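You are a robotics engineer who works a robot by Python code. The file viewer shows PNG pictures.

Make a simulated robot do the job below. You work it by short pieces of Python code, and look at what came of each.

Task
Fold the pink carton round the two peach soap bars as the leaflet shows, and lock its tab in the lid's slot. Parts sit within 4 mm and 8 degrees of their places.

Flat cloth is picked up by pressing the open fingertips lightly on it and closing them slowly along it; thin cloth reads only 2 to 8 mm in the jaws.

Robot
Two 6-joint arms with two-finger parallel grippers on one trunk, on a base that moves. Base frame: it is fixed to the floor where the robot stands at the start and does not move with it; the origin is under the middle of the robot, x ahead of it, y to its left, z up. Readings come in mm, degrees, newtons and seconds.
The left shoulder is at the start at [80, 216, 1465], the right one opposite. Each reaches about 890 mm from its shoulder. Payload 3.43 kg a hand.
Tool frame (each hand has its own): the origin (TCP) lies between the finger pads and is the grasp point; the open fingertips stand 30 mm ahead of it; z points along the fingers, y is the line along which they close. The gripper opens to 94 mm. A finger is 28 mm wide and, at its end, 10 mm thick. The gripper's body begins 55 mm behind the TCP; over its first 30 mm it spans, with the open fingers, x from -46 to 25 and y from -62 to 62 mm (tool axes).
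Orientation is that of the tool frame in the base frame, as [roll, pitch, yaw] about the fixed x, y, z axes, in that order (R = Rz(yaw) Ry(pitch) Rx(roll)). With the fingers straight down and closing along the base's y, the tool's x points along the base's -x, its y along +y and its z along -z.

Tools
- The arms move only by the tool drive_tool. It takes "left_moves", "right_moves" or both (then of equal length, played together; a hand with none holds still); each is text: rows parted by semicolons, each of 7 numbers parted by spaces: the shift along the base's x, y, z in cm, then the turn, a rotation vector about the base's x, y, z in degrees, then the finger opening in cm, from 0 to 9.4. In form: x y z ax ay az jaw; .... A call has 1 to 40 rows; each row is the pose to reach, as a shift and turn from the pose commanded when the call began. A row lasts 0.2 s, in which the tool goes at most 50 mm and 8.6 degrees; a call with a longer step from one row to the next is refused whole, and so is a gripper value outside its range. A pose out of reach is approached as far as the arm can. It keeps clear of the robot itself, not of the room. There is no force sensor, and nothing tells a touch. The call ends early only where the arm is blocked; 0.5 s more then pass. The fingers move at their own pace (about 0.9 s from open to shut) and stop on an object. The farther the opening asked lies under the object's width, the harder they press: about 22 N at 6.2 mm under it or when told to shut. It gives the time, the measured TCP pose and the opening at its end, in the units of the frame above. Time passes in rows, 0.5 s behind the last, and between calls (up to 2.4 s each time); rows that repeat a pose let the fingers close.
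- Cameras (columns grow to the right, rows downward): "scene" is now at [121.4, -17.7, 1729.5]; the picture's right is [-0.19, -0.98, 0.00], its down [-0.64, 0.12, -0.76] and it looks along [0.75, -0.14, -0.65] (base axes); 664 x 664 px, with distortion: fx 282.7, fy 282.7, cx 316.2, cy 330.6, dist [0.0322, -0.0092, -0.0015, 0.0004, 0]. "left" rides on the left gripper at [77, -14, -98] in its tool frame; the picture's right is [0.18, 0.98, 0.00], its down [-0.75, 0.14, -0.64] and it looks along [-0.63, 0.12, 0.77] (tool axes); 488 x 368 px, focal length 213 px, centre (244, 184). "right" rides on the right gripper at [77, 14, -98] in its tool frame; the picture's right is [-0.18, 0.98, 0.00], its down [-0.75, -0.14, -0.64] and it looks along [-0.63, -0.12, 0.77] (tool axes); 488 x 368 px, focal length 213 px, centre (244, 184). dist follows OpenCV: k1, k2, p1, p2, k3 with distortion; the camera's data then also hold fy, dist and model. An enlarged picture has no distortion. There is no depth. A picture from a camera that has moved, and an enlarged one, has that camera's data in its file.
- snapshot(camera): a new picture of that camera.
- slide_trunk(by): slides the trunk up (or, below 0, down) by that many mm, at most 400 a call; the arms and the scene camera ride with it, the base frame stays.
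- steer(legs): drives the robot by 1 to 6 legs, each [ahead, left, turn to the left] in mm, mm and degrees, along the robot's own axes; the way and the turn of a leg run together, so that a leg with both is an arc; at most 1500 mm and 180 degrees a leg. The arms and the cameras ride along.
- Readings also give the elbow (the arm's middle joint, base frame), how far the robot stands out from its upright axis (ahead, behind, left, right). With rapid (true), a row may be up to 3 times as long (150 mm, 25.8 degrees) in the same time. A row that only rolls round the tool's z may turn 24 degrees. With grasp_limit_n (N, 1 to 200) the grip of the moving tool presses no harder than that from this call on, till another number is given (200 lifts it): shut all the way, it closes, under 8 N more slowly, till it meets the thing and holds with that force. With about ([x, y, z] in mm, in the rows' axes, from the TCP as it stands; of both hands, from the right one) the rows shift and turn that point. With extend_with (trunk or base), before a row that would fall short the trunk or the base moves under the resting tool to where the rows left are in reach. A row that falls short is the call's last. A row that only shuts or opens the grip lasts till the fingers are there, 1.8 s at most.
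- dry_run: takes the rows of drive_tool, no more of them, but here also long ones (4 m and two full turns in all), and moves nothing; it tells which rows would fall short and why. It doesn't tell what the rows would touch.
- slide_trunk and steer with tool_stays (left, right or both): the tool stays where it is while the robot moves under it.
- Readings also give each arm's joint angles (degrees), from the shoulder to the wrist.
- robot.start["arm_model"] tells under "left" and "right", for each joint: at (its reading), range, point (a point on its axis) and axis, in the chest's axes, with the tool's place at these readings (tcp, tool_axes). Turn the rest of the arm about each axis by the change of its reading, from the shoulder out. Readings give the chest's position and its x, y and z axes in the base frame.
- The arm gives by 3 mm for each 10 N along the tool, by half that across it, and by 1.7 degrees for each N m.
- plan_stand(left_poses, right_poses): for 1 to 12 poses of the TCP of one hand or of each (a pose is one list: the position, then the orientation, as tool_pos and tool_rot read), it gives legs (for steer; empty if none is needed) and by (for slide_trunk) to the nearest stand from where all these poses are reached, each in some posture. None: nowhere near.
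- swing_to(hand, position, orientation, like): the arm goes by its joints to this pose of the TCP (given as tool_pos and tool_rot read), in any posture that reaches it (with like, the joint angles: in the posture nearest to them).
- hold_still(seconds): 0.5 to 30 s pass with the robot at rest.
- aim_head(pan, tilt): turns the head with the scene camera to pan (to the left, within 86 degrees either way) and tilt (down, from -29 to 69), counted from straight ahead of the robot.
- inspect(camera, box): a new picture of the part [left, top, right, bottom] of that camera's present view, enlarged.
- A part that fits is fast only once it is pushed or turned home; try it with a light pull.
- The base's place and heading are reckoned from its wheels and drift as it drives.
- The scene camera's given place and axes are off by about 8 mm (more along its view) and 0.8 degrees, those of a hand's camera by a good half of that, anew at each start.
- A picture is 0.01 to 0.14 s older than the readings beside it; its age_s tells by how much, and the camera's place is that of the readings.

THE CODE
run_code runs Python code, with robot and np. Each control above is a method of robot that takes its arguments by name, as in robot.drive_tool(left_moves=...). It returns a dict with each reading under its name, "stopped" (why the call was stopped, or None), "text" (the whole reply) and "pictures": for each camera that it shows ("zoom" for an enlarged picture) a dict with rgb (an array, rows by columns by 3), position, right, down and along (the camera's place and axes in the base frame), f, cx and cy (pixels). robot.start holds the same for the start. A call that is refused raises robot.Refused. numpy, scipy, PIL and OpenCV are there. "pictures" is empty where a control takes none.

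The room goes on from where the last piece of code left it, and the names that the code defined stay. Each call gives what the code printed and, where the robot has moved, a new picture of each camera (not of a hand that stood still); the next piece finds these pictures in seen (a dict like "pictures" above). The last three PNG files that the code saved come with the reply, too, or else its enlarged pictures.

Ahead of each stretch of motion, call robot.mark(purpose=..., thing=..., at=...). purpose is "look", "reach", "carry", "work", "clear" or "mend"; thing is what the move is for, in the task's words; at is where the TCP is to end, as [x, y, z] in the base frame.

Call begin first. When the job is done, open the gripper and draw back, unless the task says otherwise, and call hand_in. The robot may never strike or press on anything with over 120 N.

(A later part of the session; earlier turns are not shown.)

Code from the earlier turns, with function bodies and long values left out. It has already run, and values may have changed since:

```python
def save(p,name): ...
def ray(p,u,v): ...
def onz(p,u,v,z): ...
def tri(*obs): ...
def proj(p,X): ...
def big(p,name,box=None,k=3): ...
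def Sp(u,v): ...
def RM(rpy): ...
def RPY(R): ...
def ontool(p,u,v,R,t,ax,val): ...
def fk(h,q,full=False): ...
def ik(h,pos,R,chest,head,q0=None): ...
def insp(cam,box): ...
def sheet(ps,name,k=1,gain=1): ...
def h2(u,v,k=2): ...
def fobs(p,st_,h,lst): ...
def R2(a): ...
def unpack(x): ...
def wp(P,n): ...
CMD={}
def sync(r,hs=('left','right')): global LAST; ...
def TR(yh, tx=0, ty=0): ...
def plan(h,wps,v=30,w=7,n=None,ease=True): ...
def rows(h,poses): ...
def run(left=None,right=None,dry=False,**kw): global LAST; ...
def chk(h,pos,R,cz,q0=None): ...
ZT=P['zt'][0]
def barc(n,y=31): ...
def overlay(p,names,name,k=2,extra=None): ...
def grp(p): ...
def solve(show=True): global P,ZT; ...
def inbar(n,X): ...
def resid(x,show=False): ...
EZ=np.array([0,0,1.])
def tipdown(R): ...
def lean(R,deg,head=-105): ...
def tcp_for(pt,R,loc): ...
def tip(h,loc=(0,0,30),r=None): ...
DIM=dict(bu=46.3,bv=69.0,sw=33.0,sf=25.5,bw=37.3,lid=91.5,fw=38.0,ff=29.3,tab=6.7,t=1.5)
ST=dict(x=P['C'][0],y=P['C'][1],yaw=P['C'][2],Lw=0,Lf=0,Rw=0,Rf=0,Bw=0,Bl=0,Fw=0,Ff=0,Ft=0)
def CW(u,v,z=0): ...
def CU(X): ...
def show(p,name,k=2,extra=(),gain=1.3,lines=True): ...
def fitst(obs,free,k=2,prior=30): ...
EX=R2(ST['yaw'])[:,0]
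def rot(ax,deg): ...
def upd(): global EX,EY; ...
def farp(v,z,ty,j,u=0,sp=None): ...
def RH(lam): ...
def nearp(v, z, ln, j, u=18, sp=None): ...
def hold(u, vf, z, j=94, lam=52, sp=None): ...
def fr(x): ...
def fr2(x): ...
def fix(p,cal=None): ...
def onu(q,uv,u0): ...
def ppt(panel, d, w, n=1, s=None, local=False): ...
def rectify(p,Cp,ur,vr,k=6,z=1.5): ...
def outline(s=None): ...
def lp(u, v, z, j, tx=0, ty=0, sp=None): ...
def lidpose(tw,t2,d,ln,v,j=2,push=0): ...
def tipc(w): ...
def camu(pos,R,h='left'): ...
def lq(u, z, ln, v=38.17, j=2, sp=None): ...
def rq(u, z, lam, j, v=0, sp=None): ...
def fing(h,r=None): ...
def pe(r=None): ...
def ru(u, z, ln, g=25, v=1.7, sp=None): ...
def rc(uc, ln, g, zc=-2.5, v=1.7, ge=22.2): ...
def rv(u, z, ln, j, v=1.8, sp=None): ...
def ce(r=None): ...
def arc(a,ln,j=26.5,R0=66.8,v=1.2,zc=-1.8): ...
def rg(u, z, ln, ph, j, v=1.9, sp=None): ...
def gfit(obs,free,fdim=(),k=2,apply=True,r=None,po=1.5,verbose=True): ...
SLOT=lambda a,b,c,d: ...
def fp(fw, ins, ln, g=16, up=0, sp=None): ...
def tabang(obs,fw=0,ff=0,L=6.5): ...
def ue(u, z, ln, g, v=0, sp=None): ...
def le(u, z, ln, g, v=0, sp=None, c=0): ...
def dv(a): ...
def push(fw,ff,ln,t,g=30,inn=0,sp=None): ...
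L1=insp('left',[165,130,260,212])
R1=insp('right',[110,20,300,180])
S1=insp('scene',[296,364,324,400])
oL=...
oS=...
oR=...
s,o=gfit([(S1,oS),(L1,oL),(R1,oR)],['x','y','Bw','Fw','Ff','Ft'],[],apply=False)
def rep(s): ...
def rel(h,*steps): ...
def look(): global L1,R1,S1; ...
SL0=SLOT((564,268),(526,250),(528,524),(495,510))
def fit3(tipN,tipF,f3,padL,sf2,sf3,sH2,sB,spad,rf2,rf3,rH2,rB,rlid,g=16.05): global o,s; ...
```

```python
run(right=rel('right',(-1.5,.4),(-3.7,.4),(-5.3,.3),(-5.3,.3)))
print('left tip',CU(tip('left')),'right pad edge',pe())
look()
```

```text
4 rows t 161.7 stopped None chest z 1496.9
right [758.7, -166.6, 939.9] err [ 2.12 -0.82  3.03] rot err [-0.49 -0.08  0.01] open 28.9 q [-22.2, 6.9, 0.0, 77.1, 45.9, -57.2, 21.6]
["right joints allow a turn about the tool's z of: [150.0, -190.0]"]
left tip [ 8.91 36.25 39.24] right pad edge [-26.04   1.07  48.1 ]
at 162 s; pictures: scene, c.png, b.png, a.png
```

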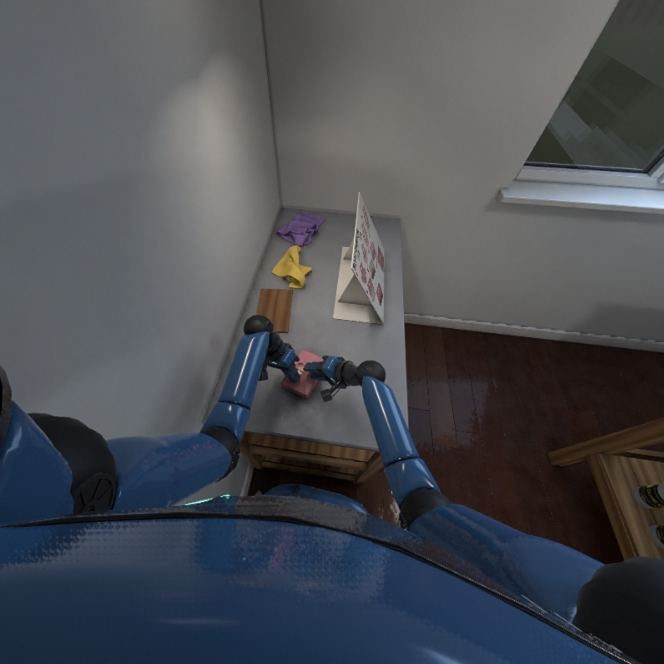

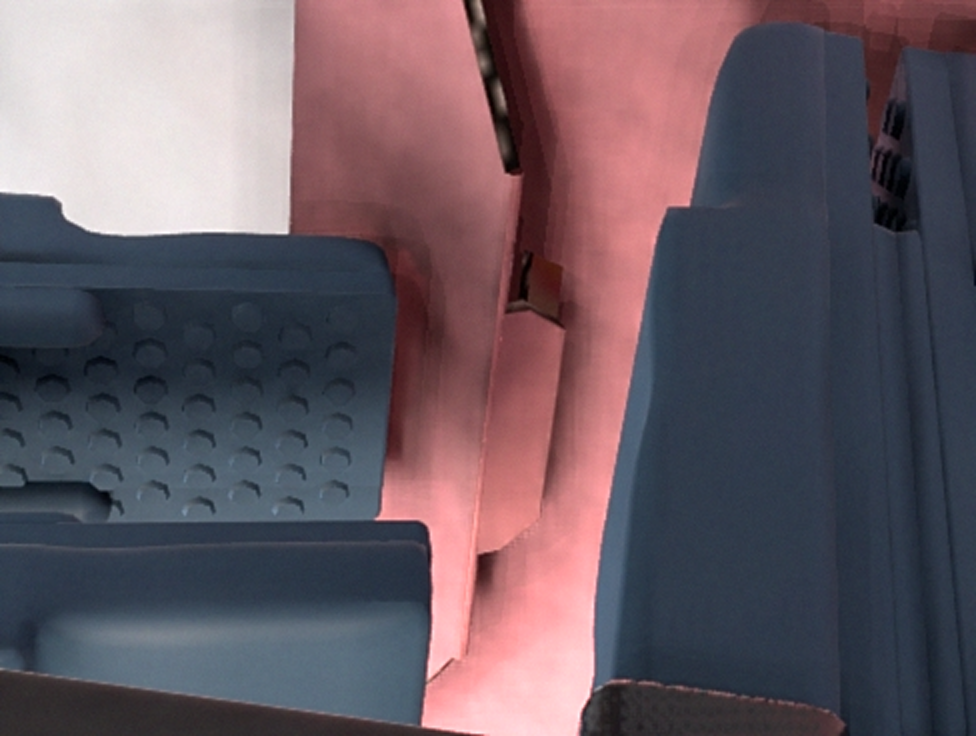

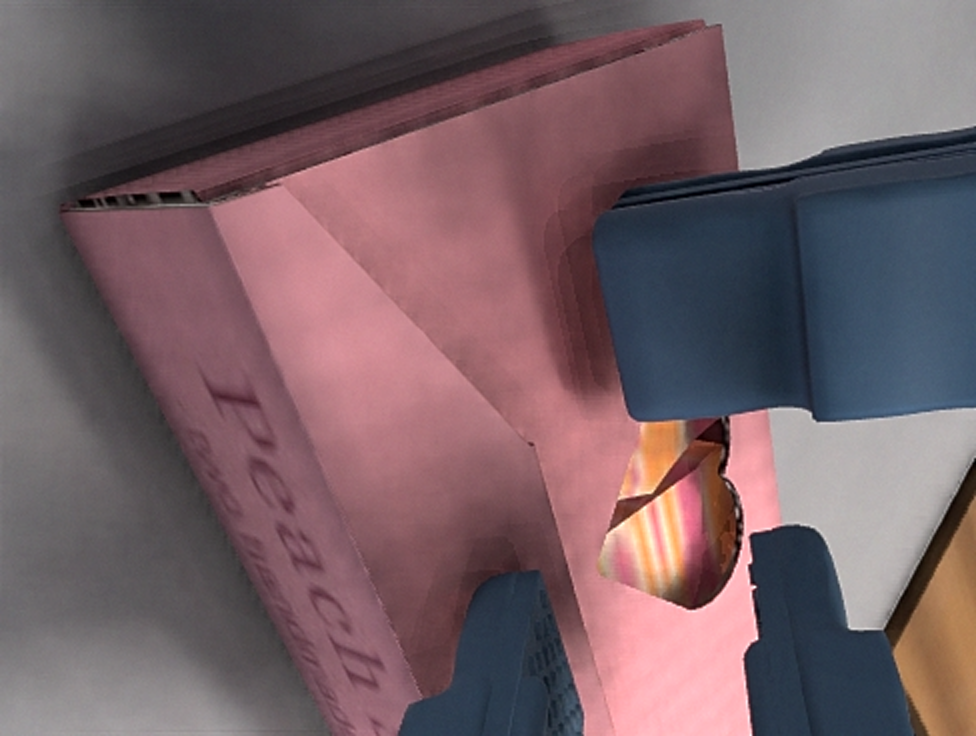

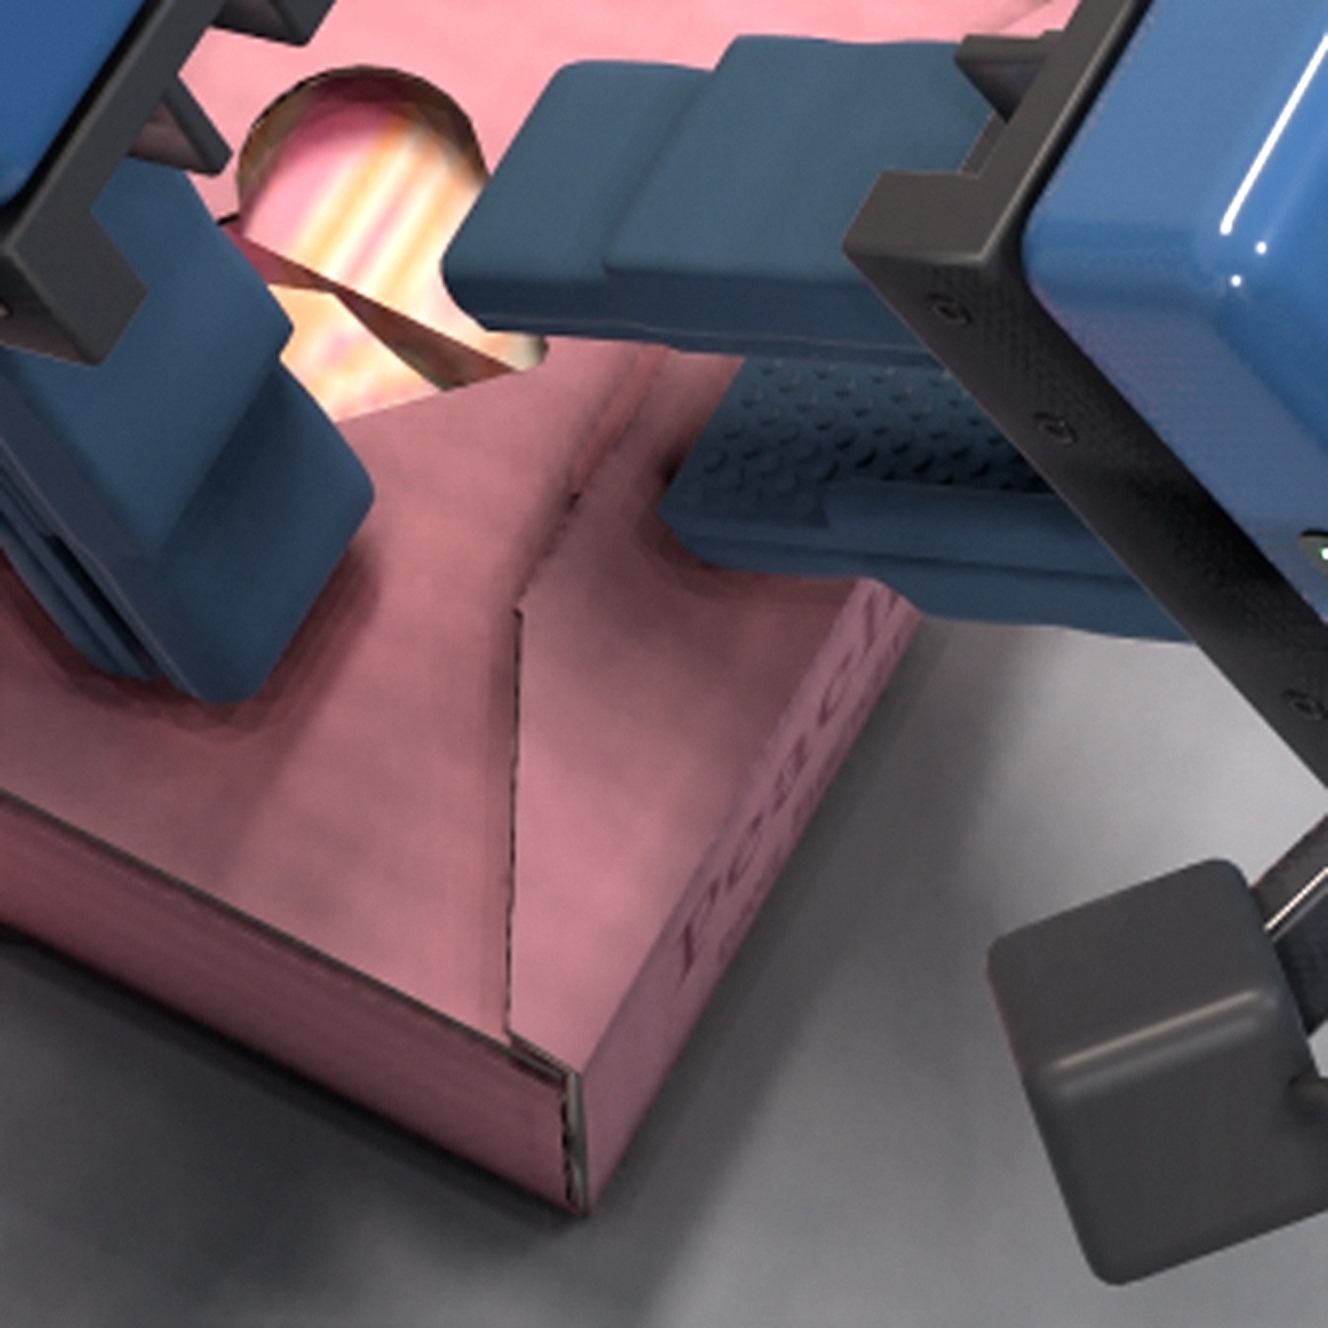

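```python
run(right=rel('right',(-1.5,.1),(-3.2,.1),(-4,0),(-4,0)))
print('left tip',CU(tip('left')),'right pad edge',pe())
look()
```

```text
4 rows t 162.7 stopped None chest z 1496.9
right [752.1, -164.1, 941.8] err [-0.95 -0.21  4.93] rot err [-0.45 -0.21  0.01] open 28.8 q [-21.5, 6.3, 0.0, 77.9, 46.1, -57.8, 21.2]
["right joints allow a turn about the tool's z of: [150.0, -190.0]"]
left tip [ 8.87 36.32 39.2 ] right pad edge [-32.95   0.22  50.07]
at 163 s; pictures: scene, right, c.png, b.png, a.png
```

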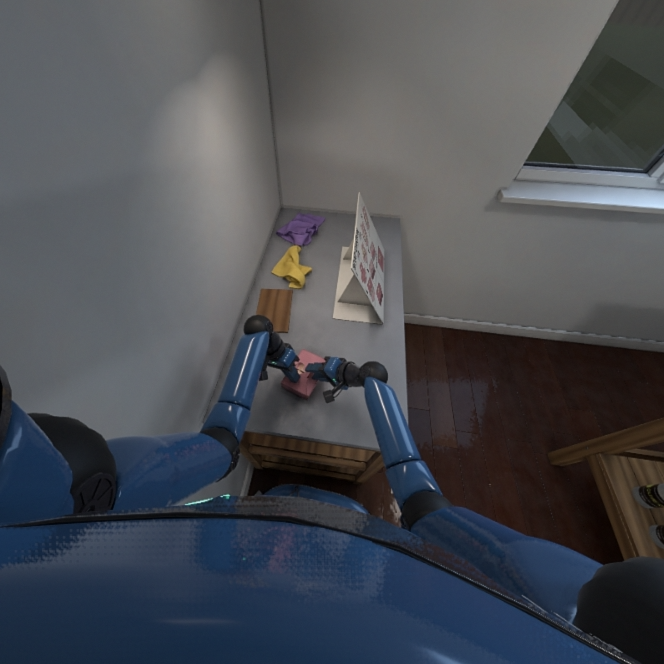

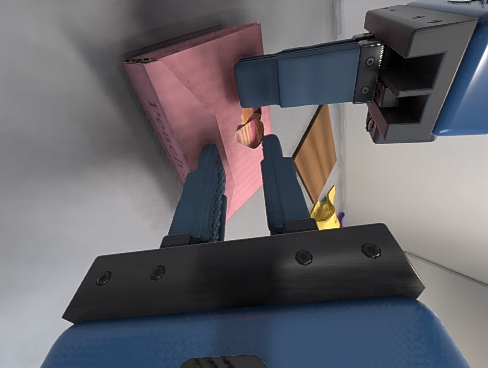

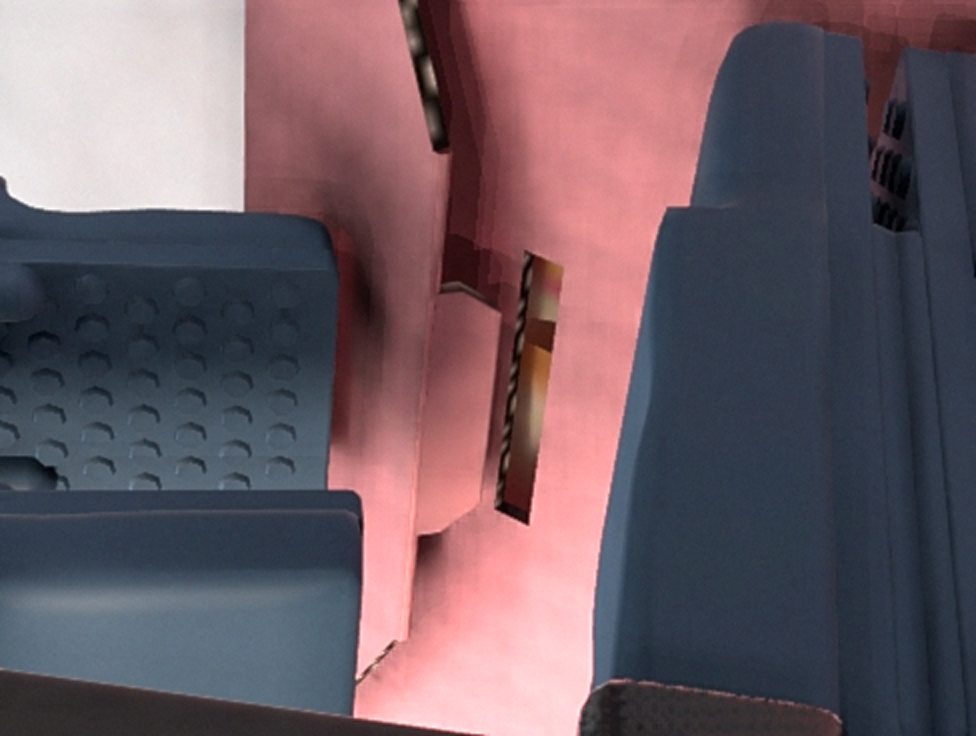

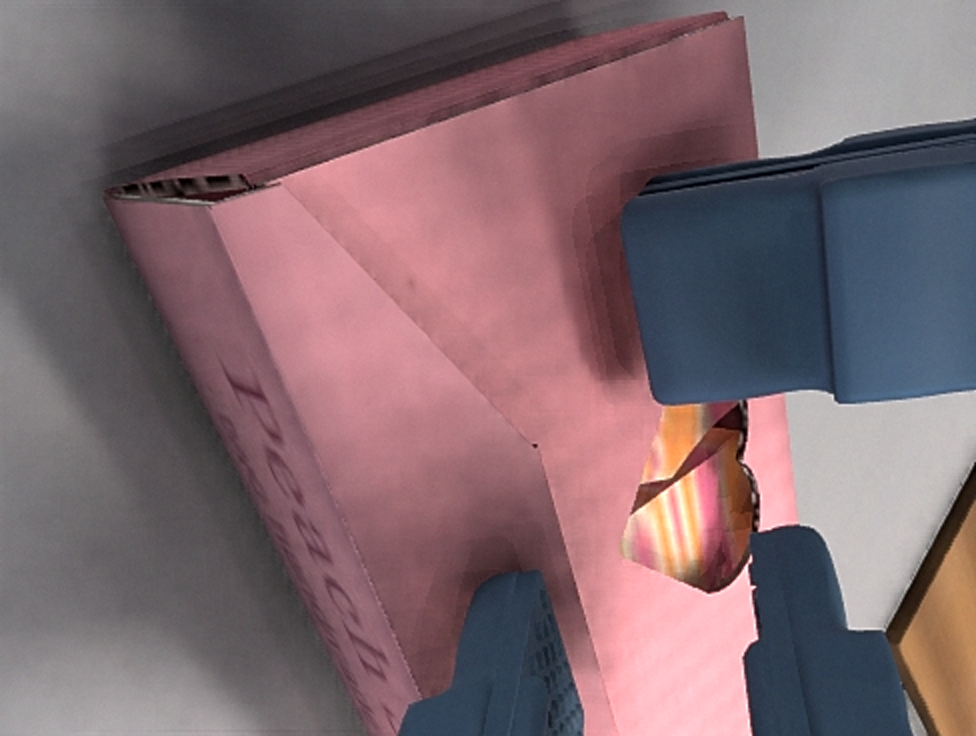

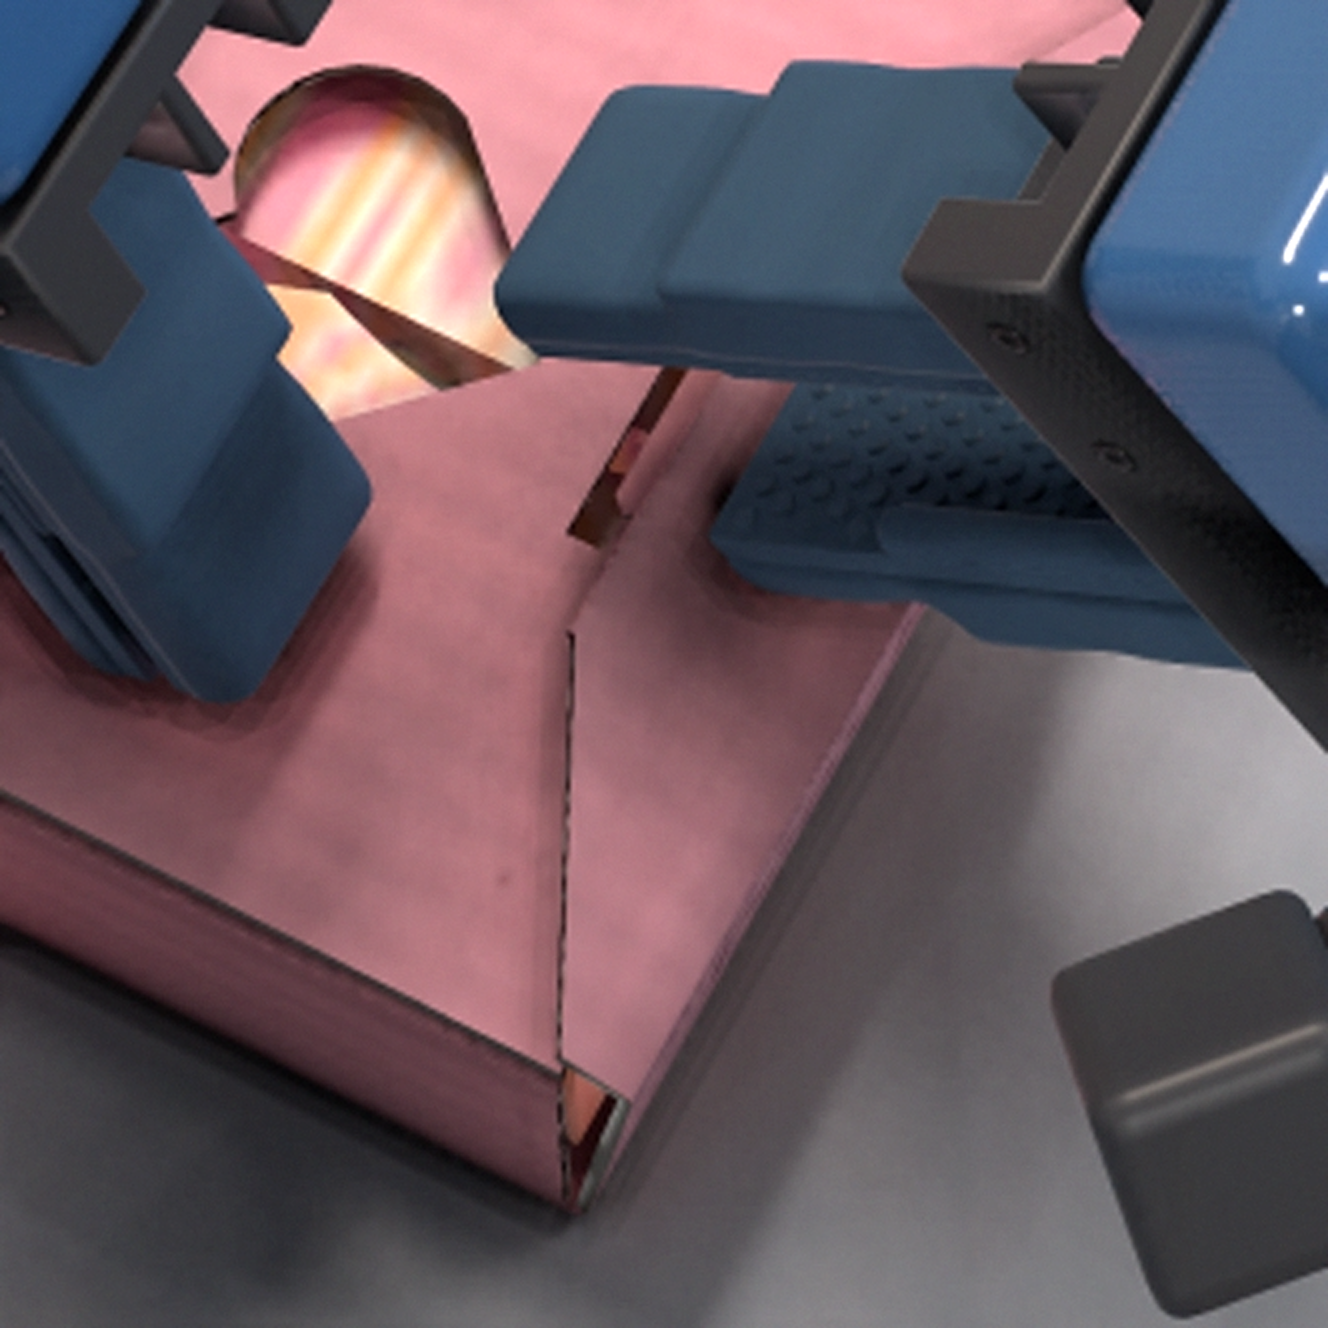

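```python
fit3((501,313),(480,504),(434,152),(335,270),(561,1059),(575,633),(630,1098),(583,1209),(711,542),(284,184),(535,446),(213,207),(106,197),(744,16),g=15.6)
```

```text
{'x': 793.9, 'y': -187.7, 'yaw': -28.1, 'Lw': 92.0, 'Lf': 88.0, 'Rw': 90.0, 'Rf': 90.0, 'Bw': 92.9, 'Bl': 87.2, 'Fw': 79.7, 'Ff': 84.2, 'Ft': 69.4} {} {'left': array([-1.13, -0.45,  0.02]), 'right': array([-1.44, -2.37, -0.66]), 'hand': array([-0.32,  0.36,  0.11])}
scene [[-0.2, -0.4], [-0.3, -0.3], [0.5, 0.9], [-0.2, 0.2], [0.2, -0.4]]
left [[-0.1, -0.1], [-0.1, -0.0], [-0.1, 0.2], [-0.2, -0.1], [0.4, 0.1], [0.0, -0.2], [0.1, -0.0], [-0.1, -0.0]]
right [[0.5, -0.3], [0.6, 0.2], [-1.2, -0.1], [0.3, -0.3], [-0.0, 0.7], [-0.3, -0.0], [0.2, -0.2]]
slot [-23.   36.7] [-18.8  36.7] lid edge [-46.6  36.7] H2 [-54.3  38. ] H3 [-26.7  46. ] tip in/out [-23.5  40.3] [-22.1  41.3]
pad edge [-34.78   1.31  49.71]
at 163 s; pictures: none, as the robot has not moved
```

```python
run(right=rel('right',(1.2,-.5),(2.0,-1.2),(2.2,-2.2),(2.2,-2.2)))
print('left tip',CU(tip('left')),'right pad edge',pe())
look()
```

```text
4 rows t 164.0 stopped None chest z 1496.9
right [755.4, -166.1, 939.0] err [ 0.41 -1.17  4.33] rot err [-0.32 -0.17  0.01] open 28.9 q [-21.8, 6.7, 0.0, 77.1, 46.1, -57.3, 21.1]
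["right joints allow a turn about the tool's z of: [150.0, -190.0]"]
left tip [ 8.87 36.32 39.2 ] right pad edge [-29.18   0.06  47.2 ]
at 164 s; pictures: scene, c.png, b.png, a.png
```

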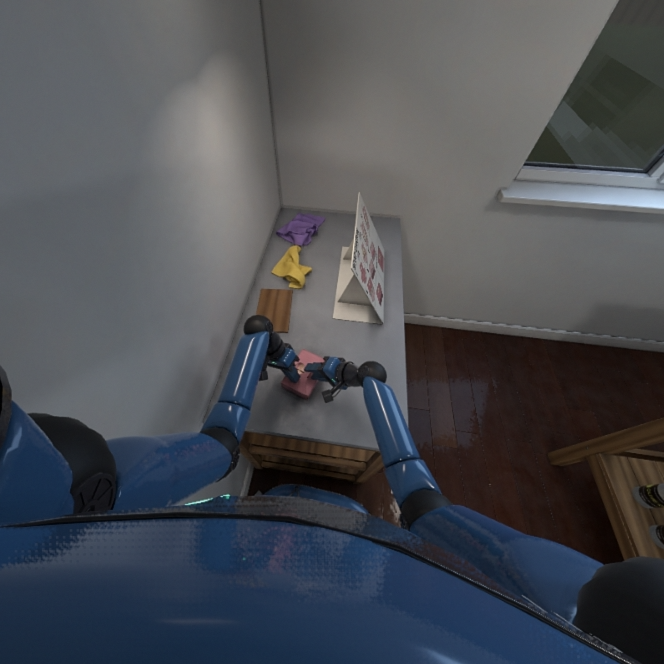

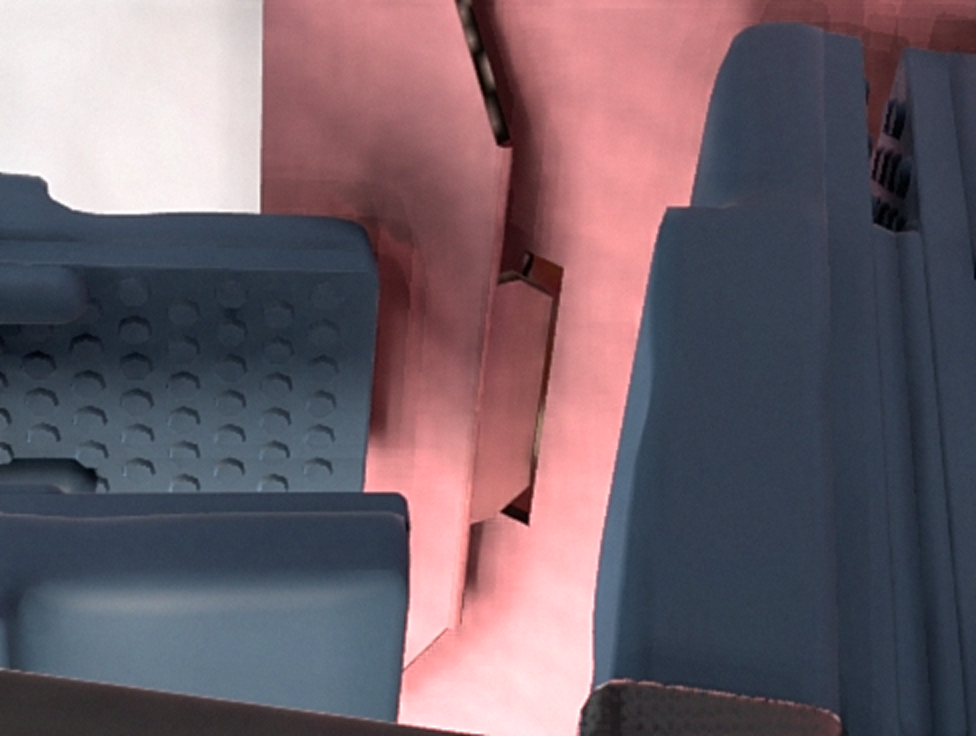

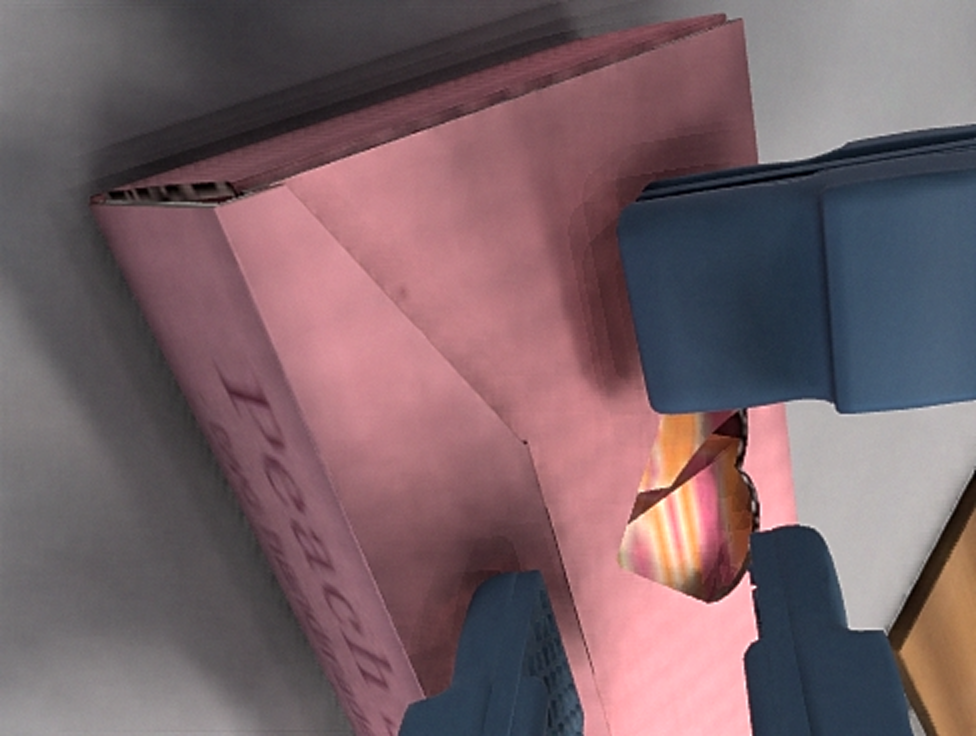

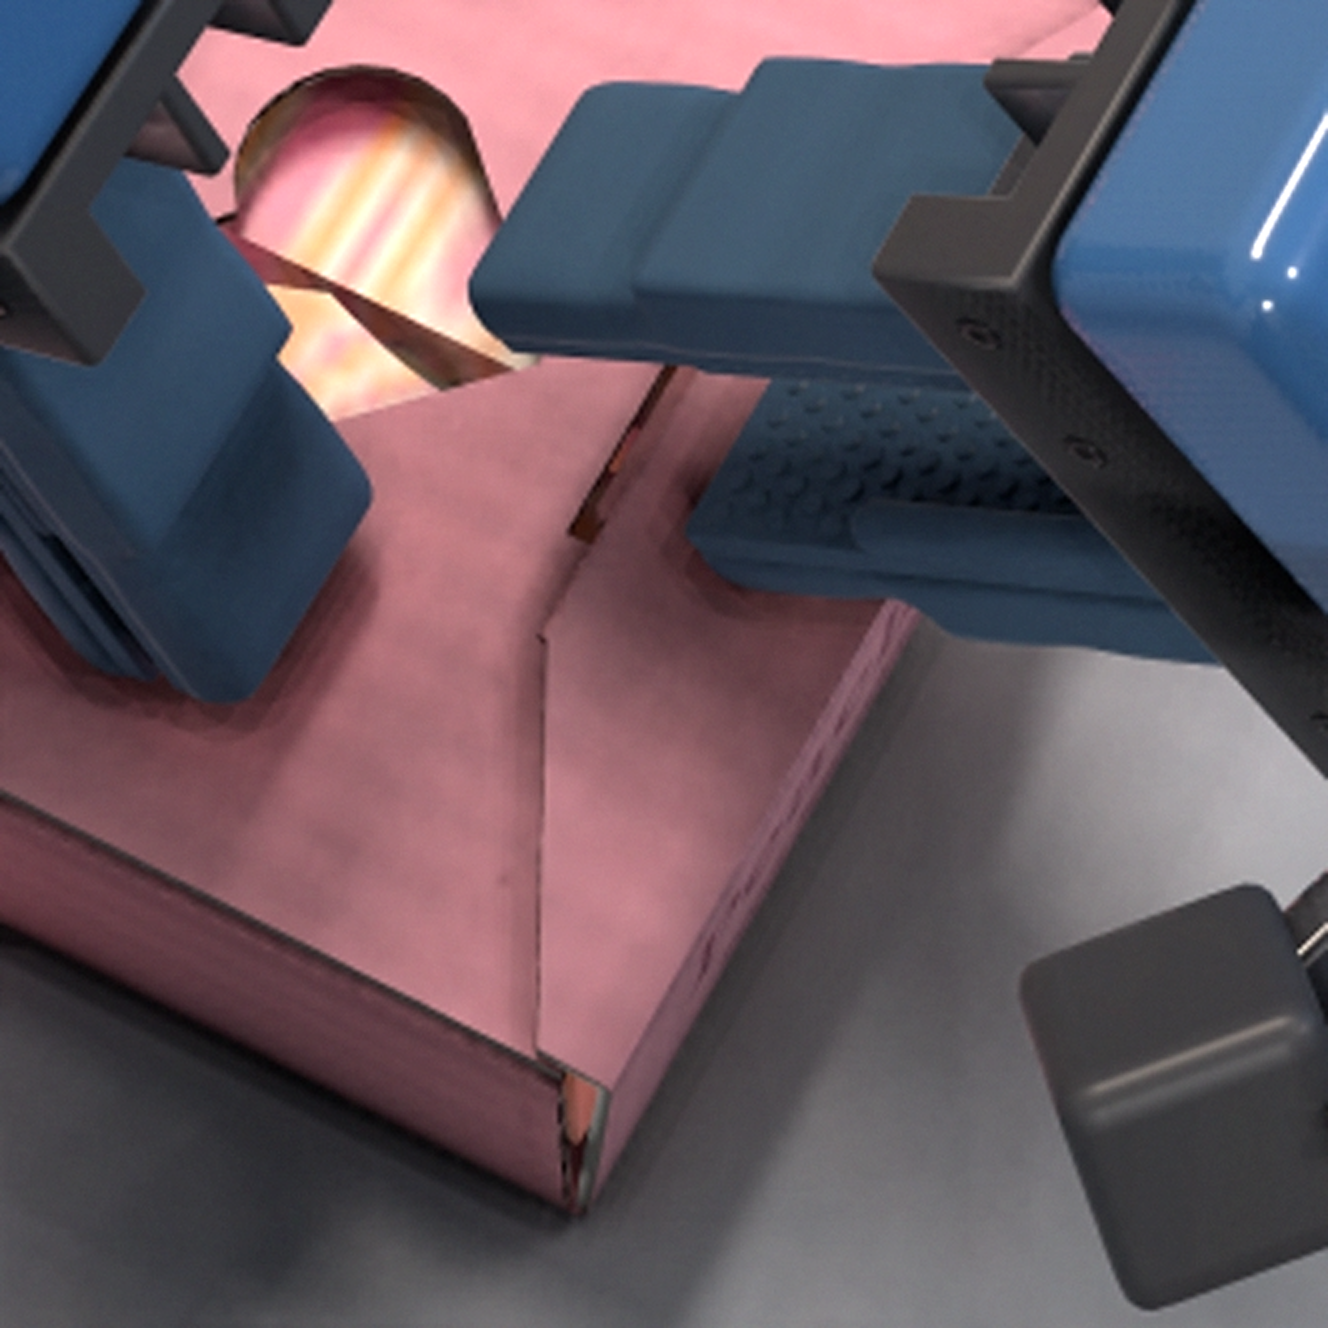

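```python
fit3((552,297),(528,486),(496,147),(377,272),(539,1051),(546,638),(611,1090),(584,1209),(687,536),(286,184),(524,442),(217,208),(92,203),(743,19),g=15.6)
```

```text
{'x': 793.9, 'y': -187.7, 'yaw': -28.1, 'Lw': 92.0, 'Lf': 88.0, 'Rw': 90.0, 'Rf': 90.0, 'Bw': 92.9, 'Bl': 87.2, 'Fw': 83.0, 'Ff': 91.4, 'Ft': 69.2} {} {'left': array([-1.06, -0.23,  0.21]), 'right': array([-0.34, -2.83, -0.6 ]), 'hand': array([-1.12,  0.45,  0.81])}
scene [[-0.3, -0.4], [-0.1, -0.3], [0.6, 0.6], [-0.2, 0.3], [0.0, -0.2]]
left [[-0.1, -0.1], [-0.1, -0.0], [-0.2, 0.2], [-0.3, -0.1], [0.6, 0.0], [-0.0, 0.1], [0.2, -0.0], [-0.0, -0.1]]
right [[0.5, -0.3], [0.5, 0.2], [-1.2, -0.1], [0.3, -0.3], [0.1, 0.7], [-0.3, -0.0], [0.1, -0.2]]
slot [-23.   36.6] [-18.8  36.6] lid edge [-46.6  36.5] H2 [-52.1  38.3] H3 [-23.5  41.1] tip in/out [-21.3  34.9] [-19.8  35.7]
pad edge [-31.7    1.25  47.59]
at 164 s; pictures: none, as the robot has not moved
```

```python
run(right=rel('right',(.6,-.7),(1.6,-1.4),(2.8,-2.0),(3.8,-2.6),(4,-3),(4,-3)))
print('left tip',CU(tip('left')),'right pad edge',pe())
look()
```

```text
6 rows t 165.3 stopped None chest z 1496.8
right [756.5, -167.7, 935.9] err [-2.02 -0.88  4.23] rot err [-0.26  0.14  0.01] open 29.4 q [-22.2, 7.1, 0.0, 76.2, 45.9, -56.9, 21.2]
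["right joints allow a turn about the tool's z of: [150.0, -190.0]"]
left tip [ 8.56 36.29 39.3 ] right pad edge [-27.78  -0.89  43.84]
at 165 s; pictures: scene, c.png, b.png, a.png
```

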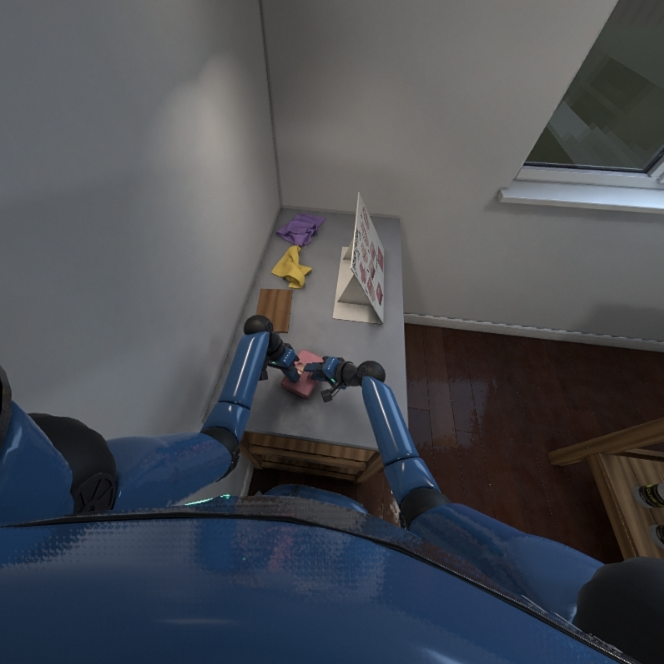

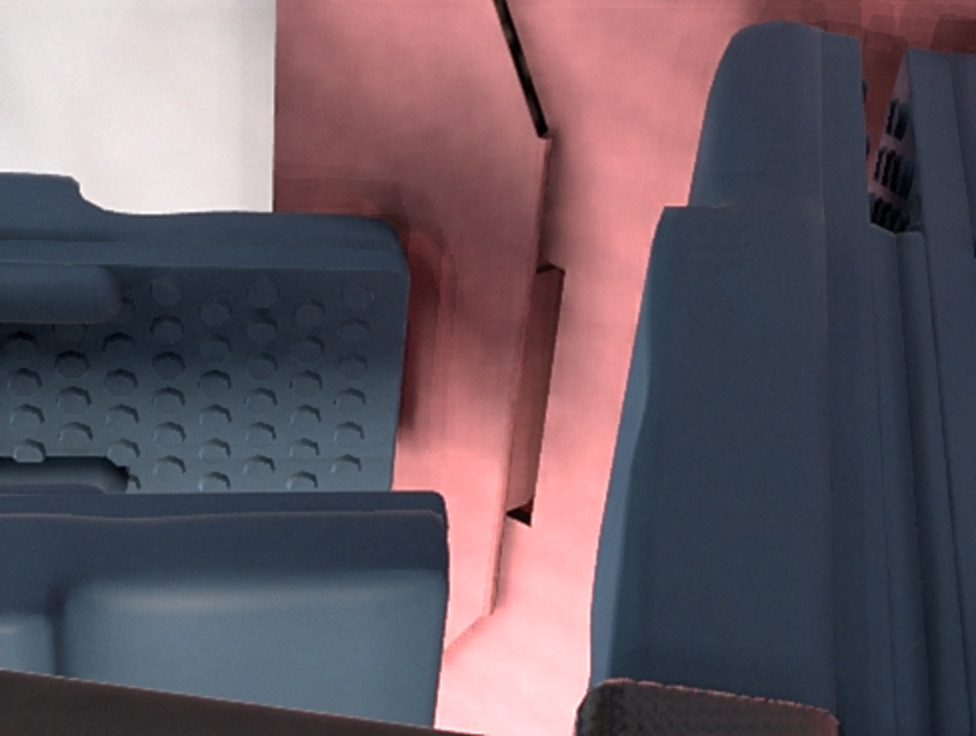

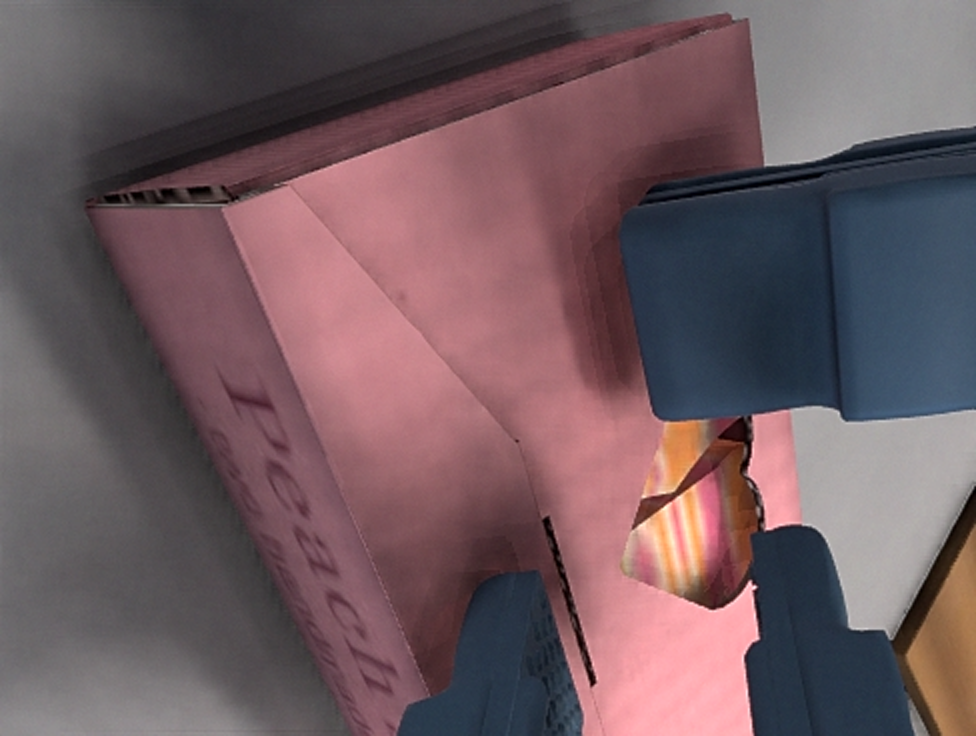

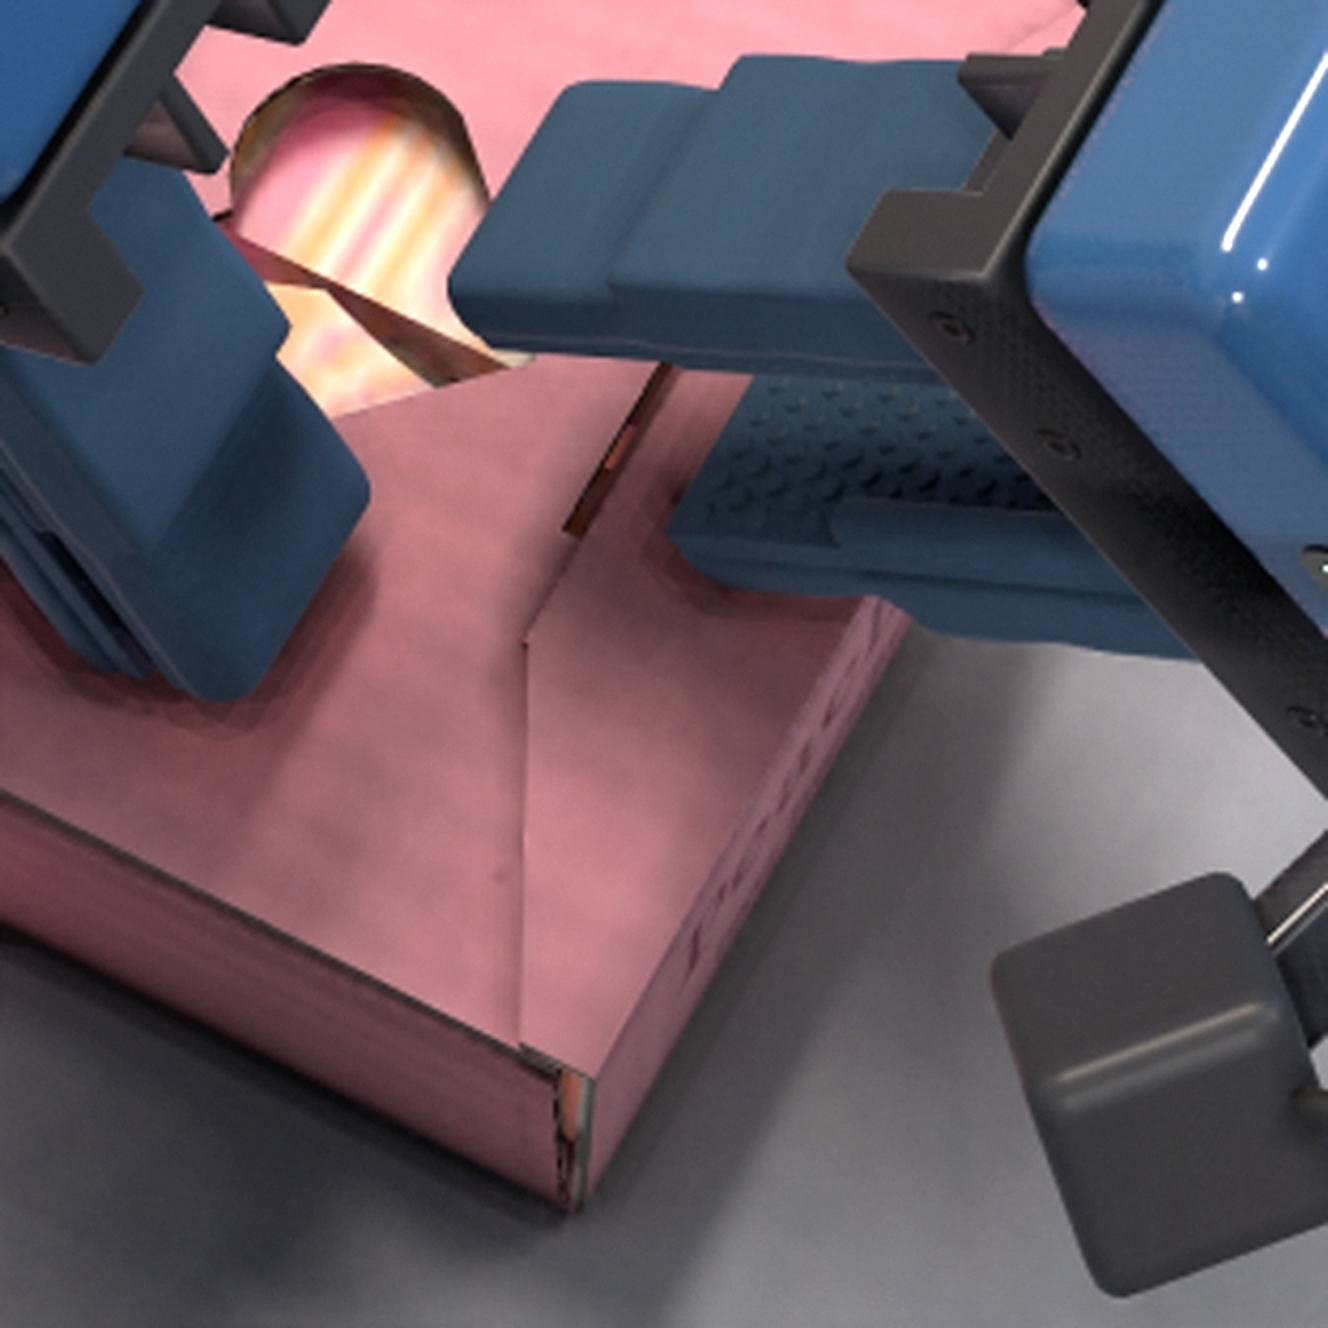

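```python
fit3(None,None,(538,138),(409,274),(521,1043),(530,640),(596,1079),(582,1207),(667,532),(289,185),(518,440),(222,210),(88,206),(748,19),g=15.9)
q=insp('left',[205,148,245,195]);show(q,'c.png',gain=2.4,lines=False)
```

```text
{'x': 793.6, 'y': -187.8, 'yaw': -28.1, 'Lw': 92.0, 'Lf': 88.0, 'Rw': 90.0, 'Rf': 90.0, 'Bw': 93.1, 'Bl': 87.2, 'Fw': 85.3, 'Ff': 97.3, 'Ft': 70.0} {} {'left': array([-1.05, -0.36,  0.19]), 'right': array([-0.72, -1.99,  0.73]), 'hand': array([-0.69,  0.89,  1.73])}
scene [[-0.2, -0.4], [-0.2, 0.0], [0.5, 0.5], [-0.3, 0.0], [0.2, -0.2]]
left [[-0.1, -0.0], [-0.1, 0.0], [-0.2, 0.2], [-0.2, -0.1], [0.4, 0.1], [0.1, -0.1]]
right [[0.5, -0.4], [0.0, 0.3], [-0.8, -0.3], [0.1, -0.2], [0.1, 0.7], [-0.2, -0.0], [0.2, -0.2]]
slot [-23.1  36.5] [-18.9  36.5] lid edge [-46.7  36.4] H2 [-50.6  38.5] H3 [-21.9  37.2] tip in/out [-20.7  30.7] [-19.1  31.2]
pad edge [-29.57   0.97  45.34]
at 165 s; pictures: c.png
```

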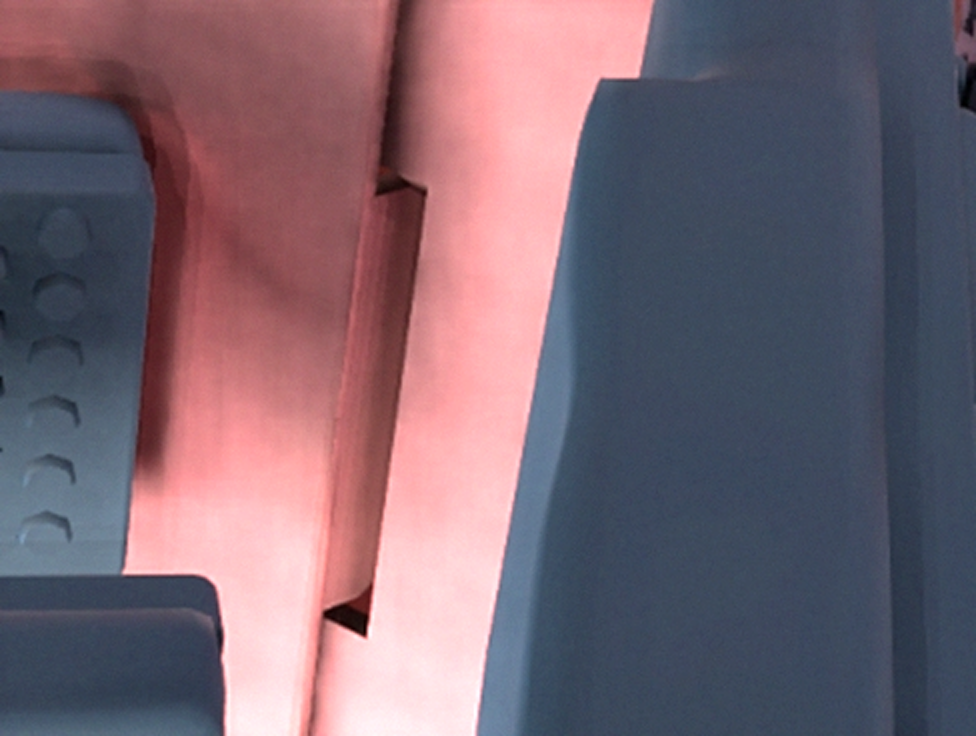

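```python
run(right=rel('right',(1.2,-.8),(2.4,-1.6),(2.4,-1.6),(2.4,-1.6)))
print('left tip',CU(tip('left')),'right pad edge',pe())
look()
```

```text
4 rows t 166.2 stopped None chest z 1496.8
right [758.9, -166.7, 937.4] err [-1.73  1.25  7.33] rot err [-0.18  0.09  0.01] open 29.1 q [-22.4, 7.3, 0.0, 75.9, 45.7, -56.7, 21.4]
["right joints allow a turn about the tool's z of: [150.0, -190.0]"]
left tip [ 8.56 36.33 39.37] right pad edge [-26.04   1.18  45.45]
at 166 s; pictures: scene, c.png, b.png, a.png
```

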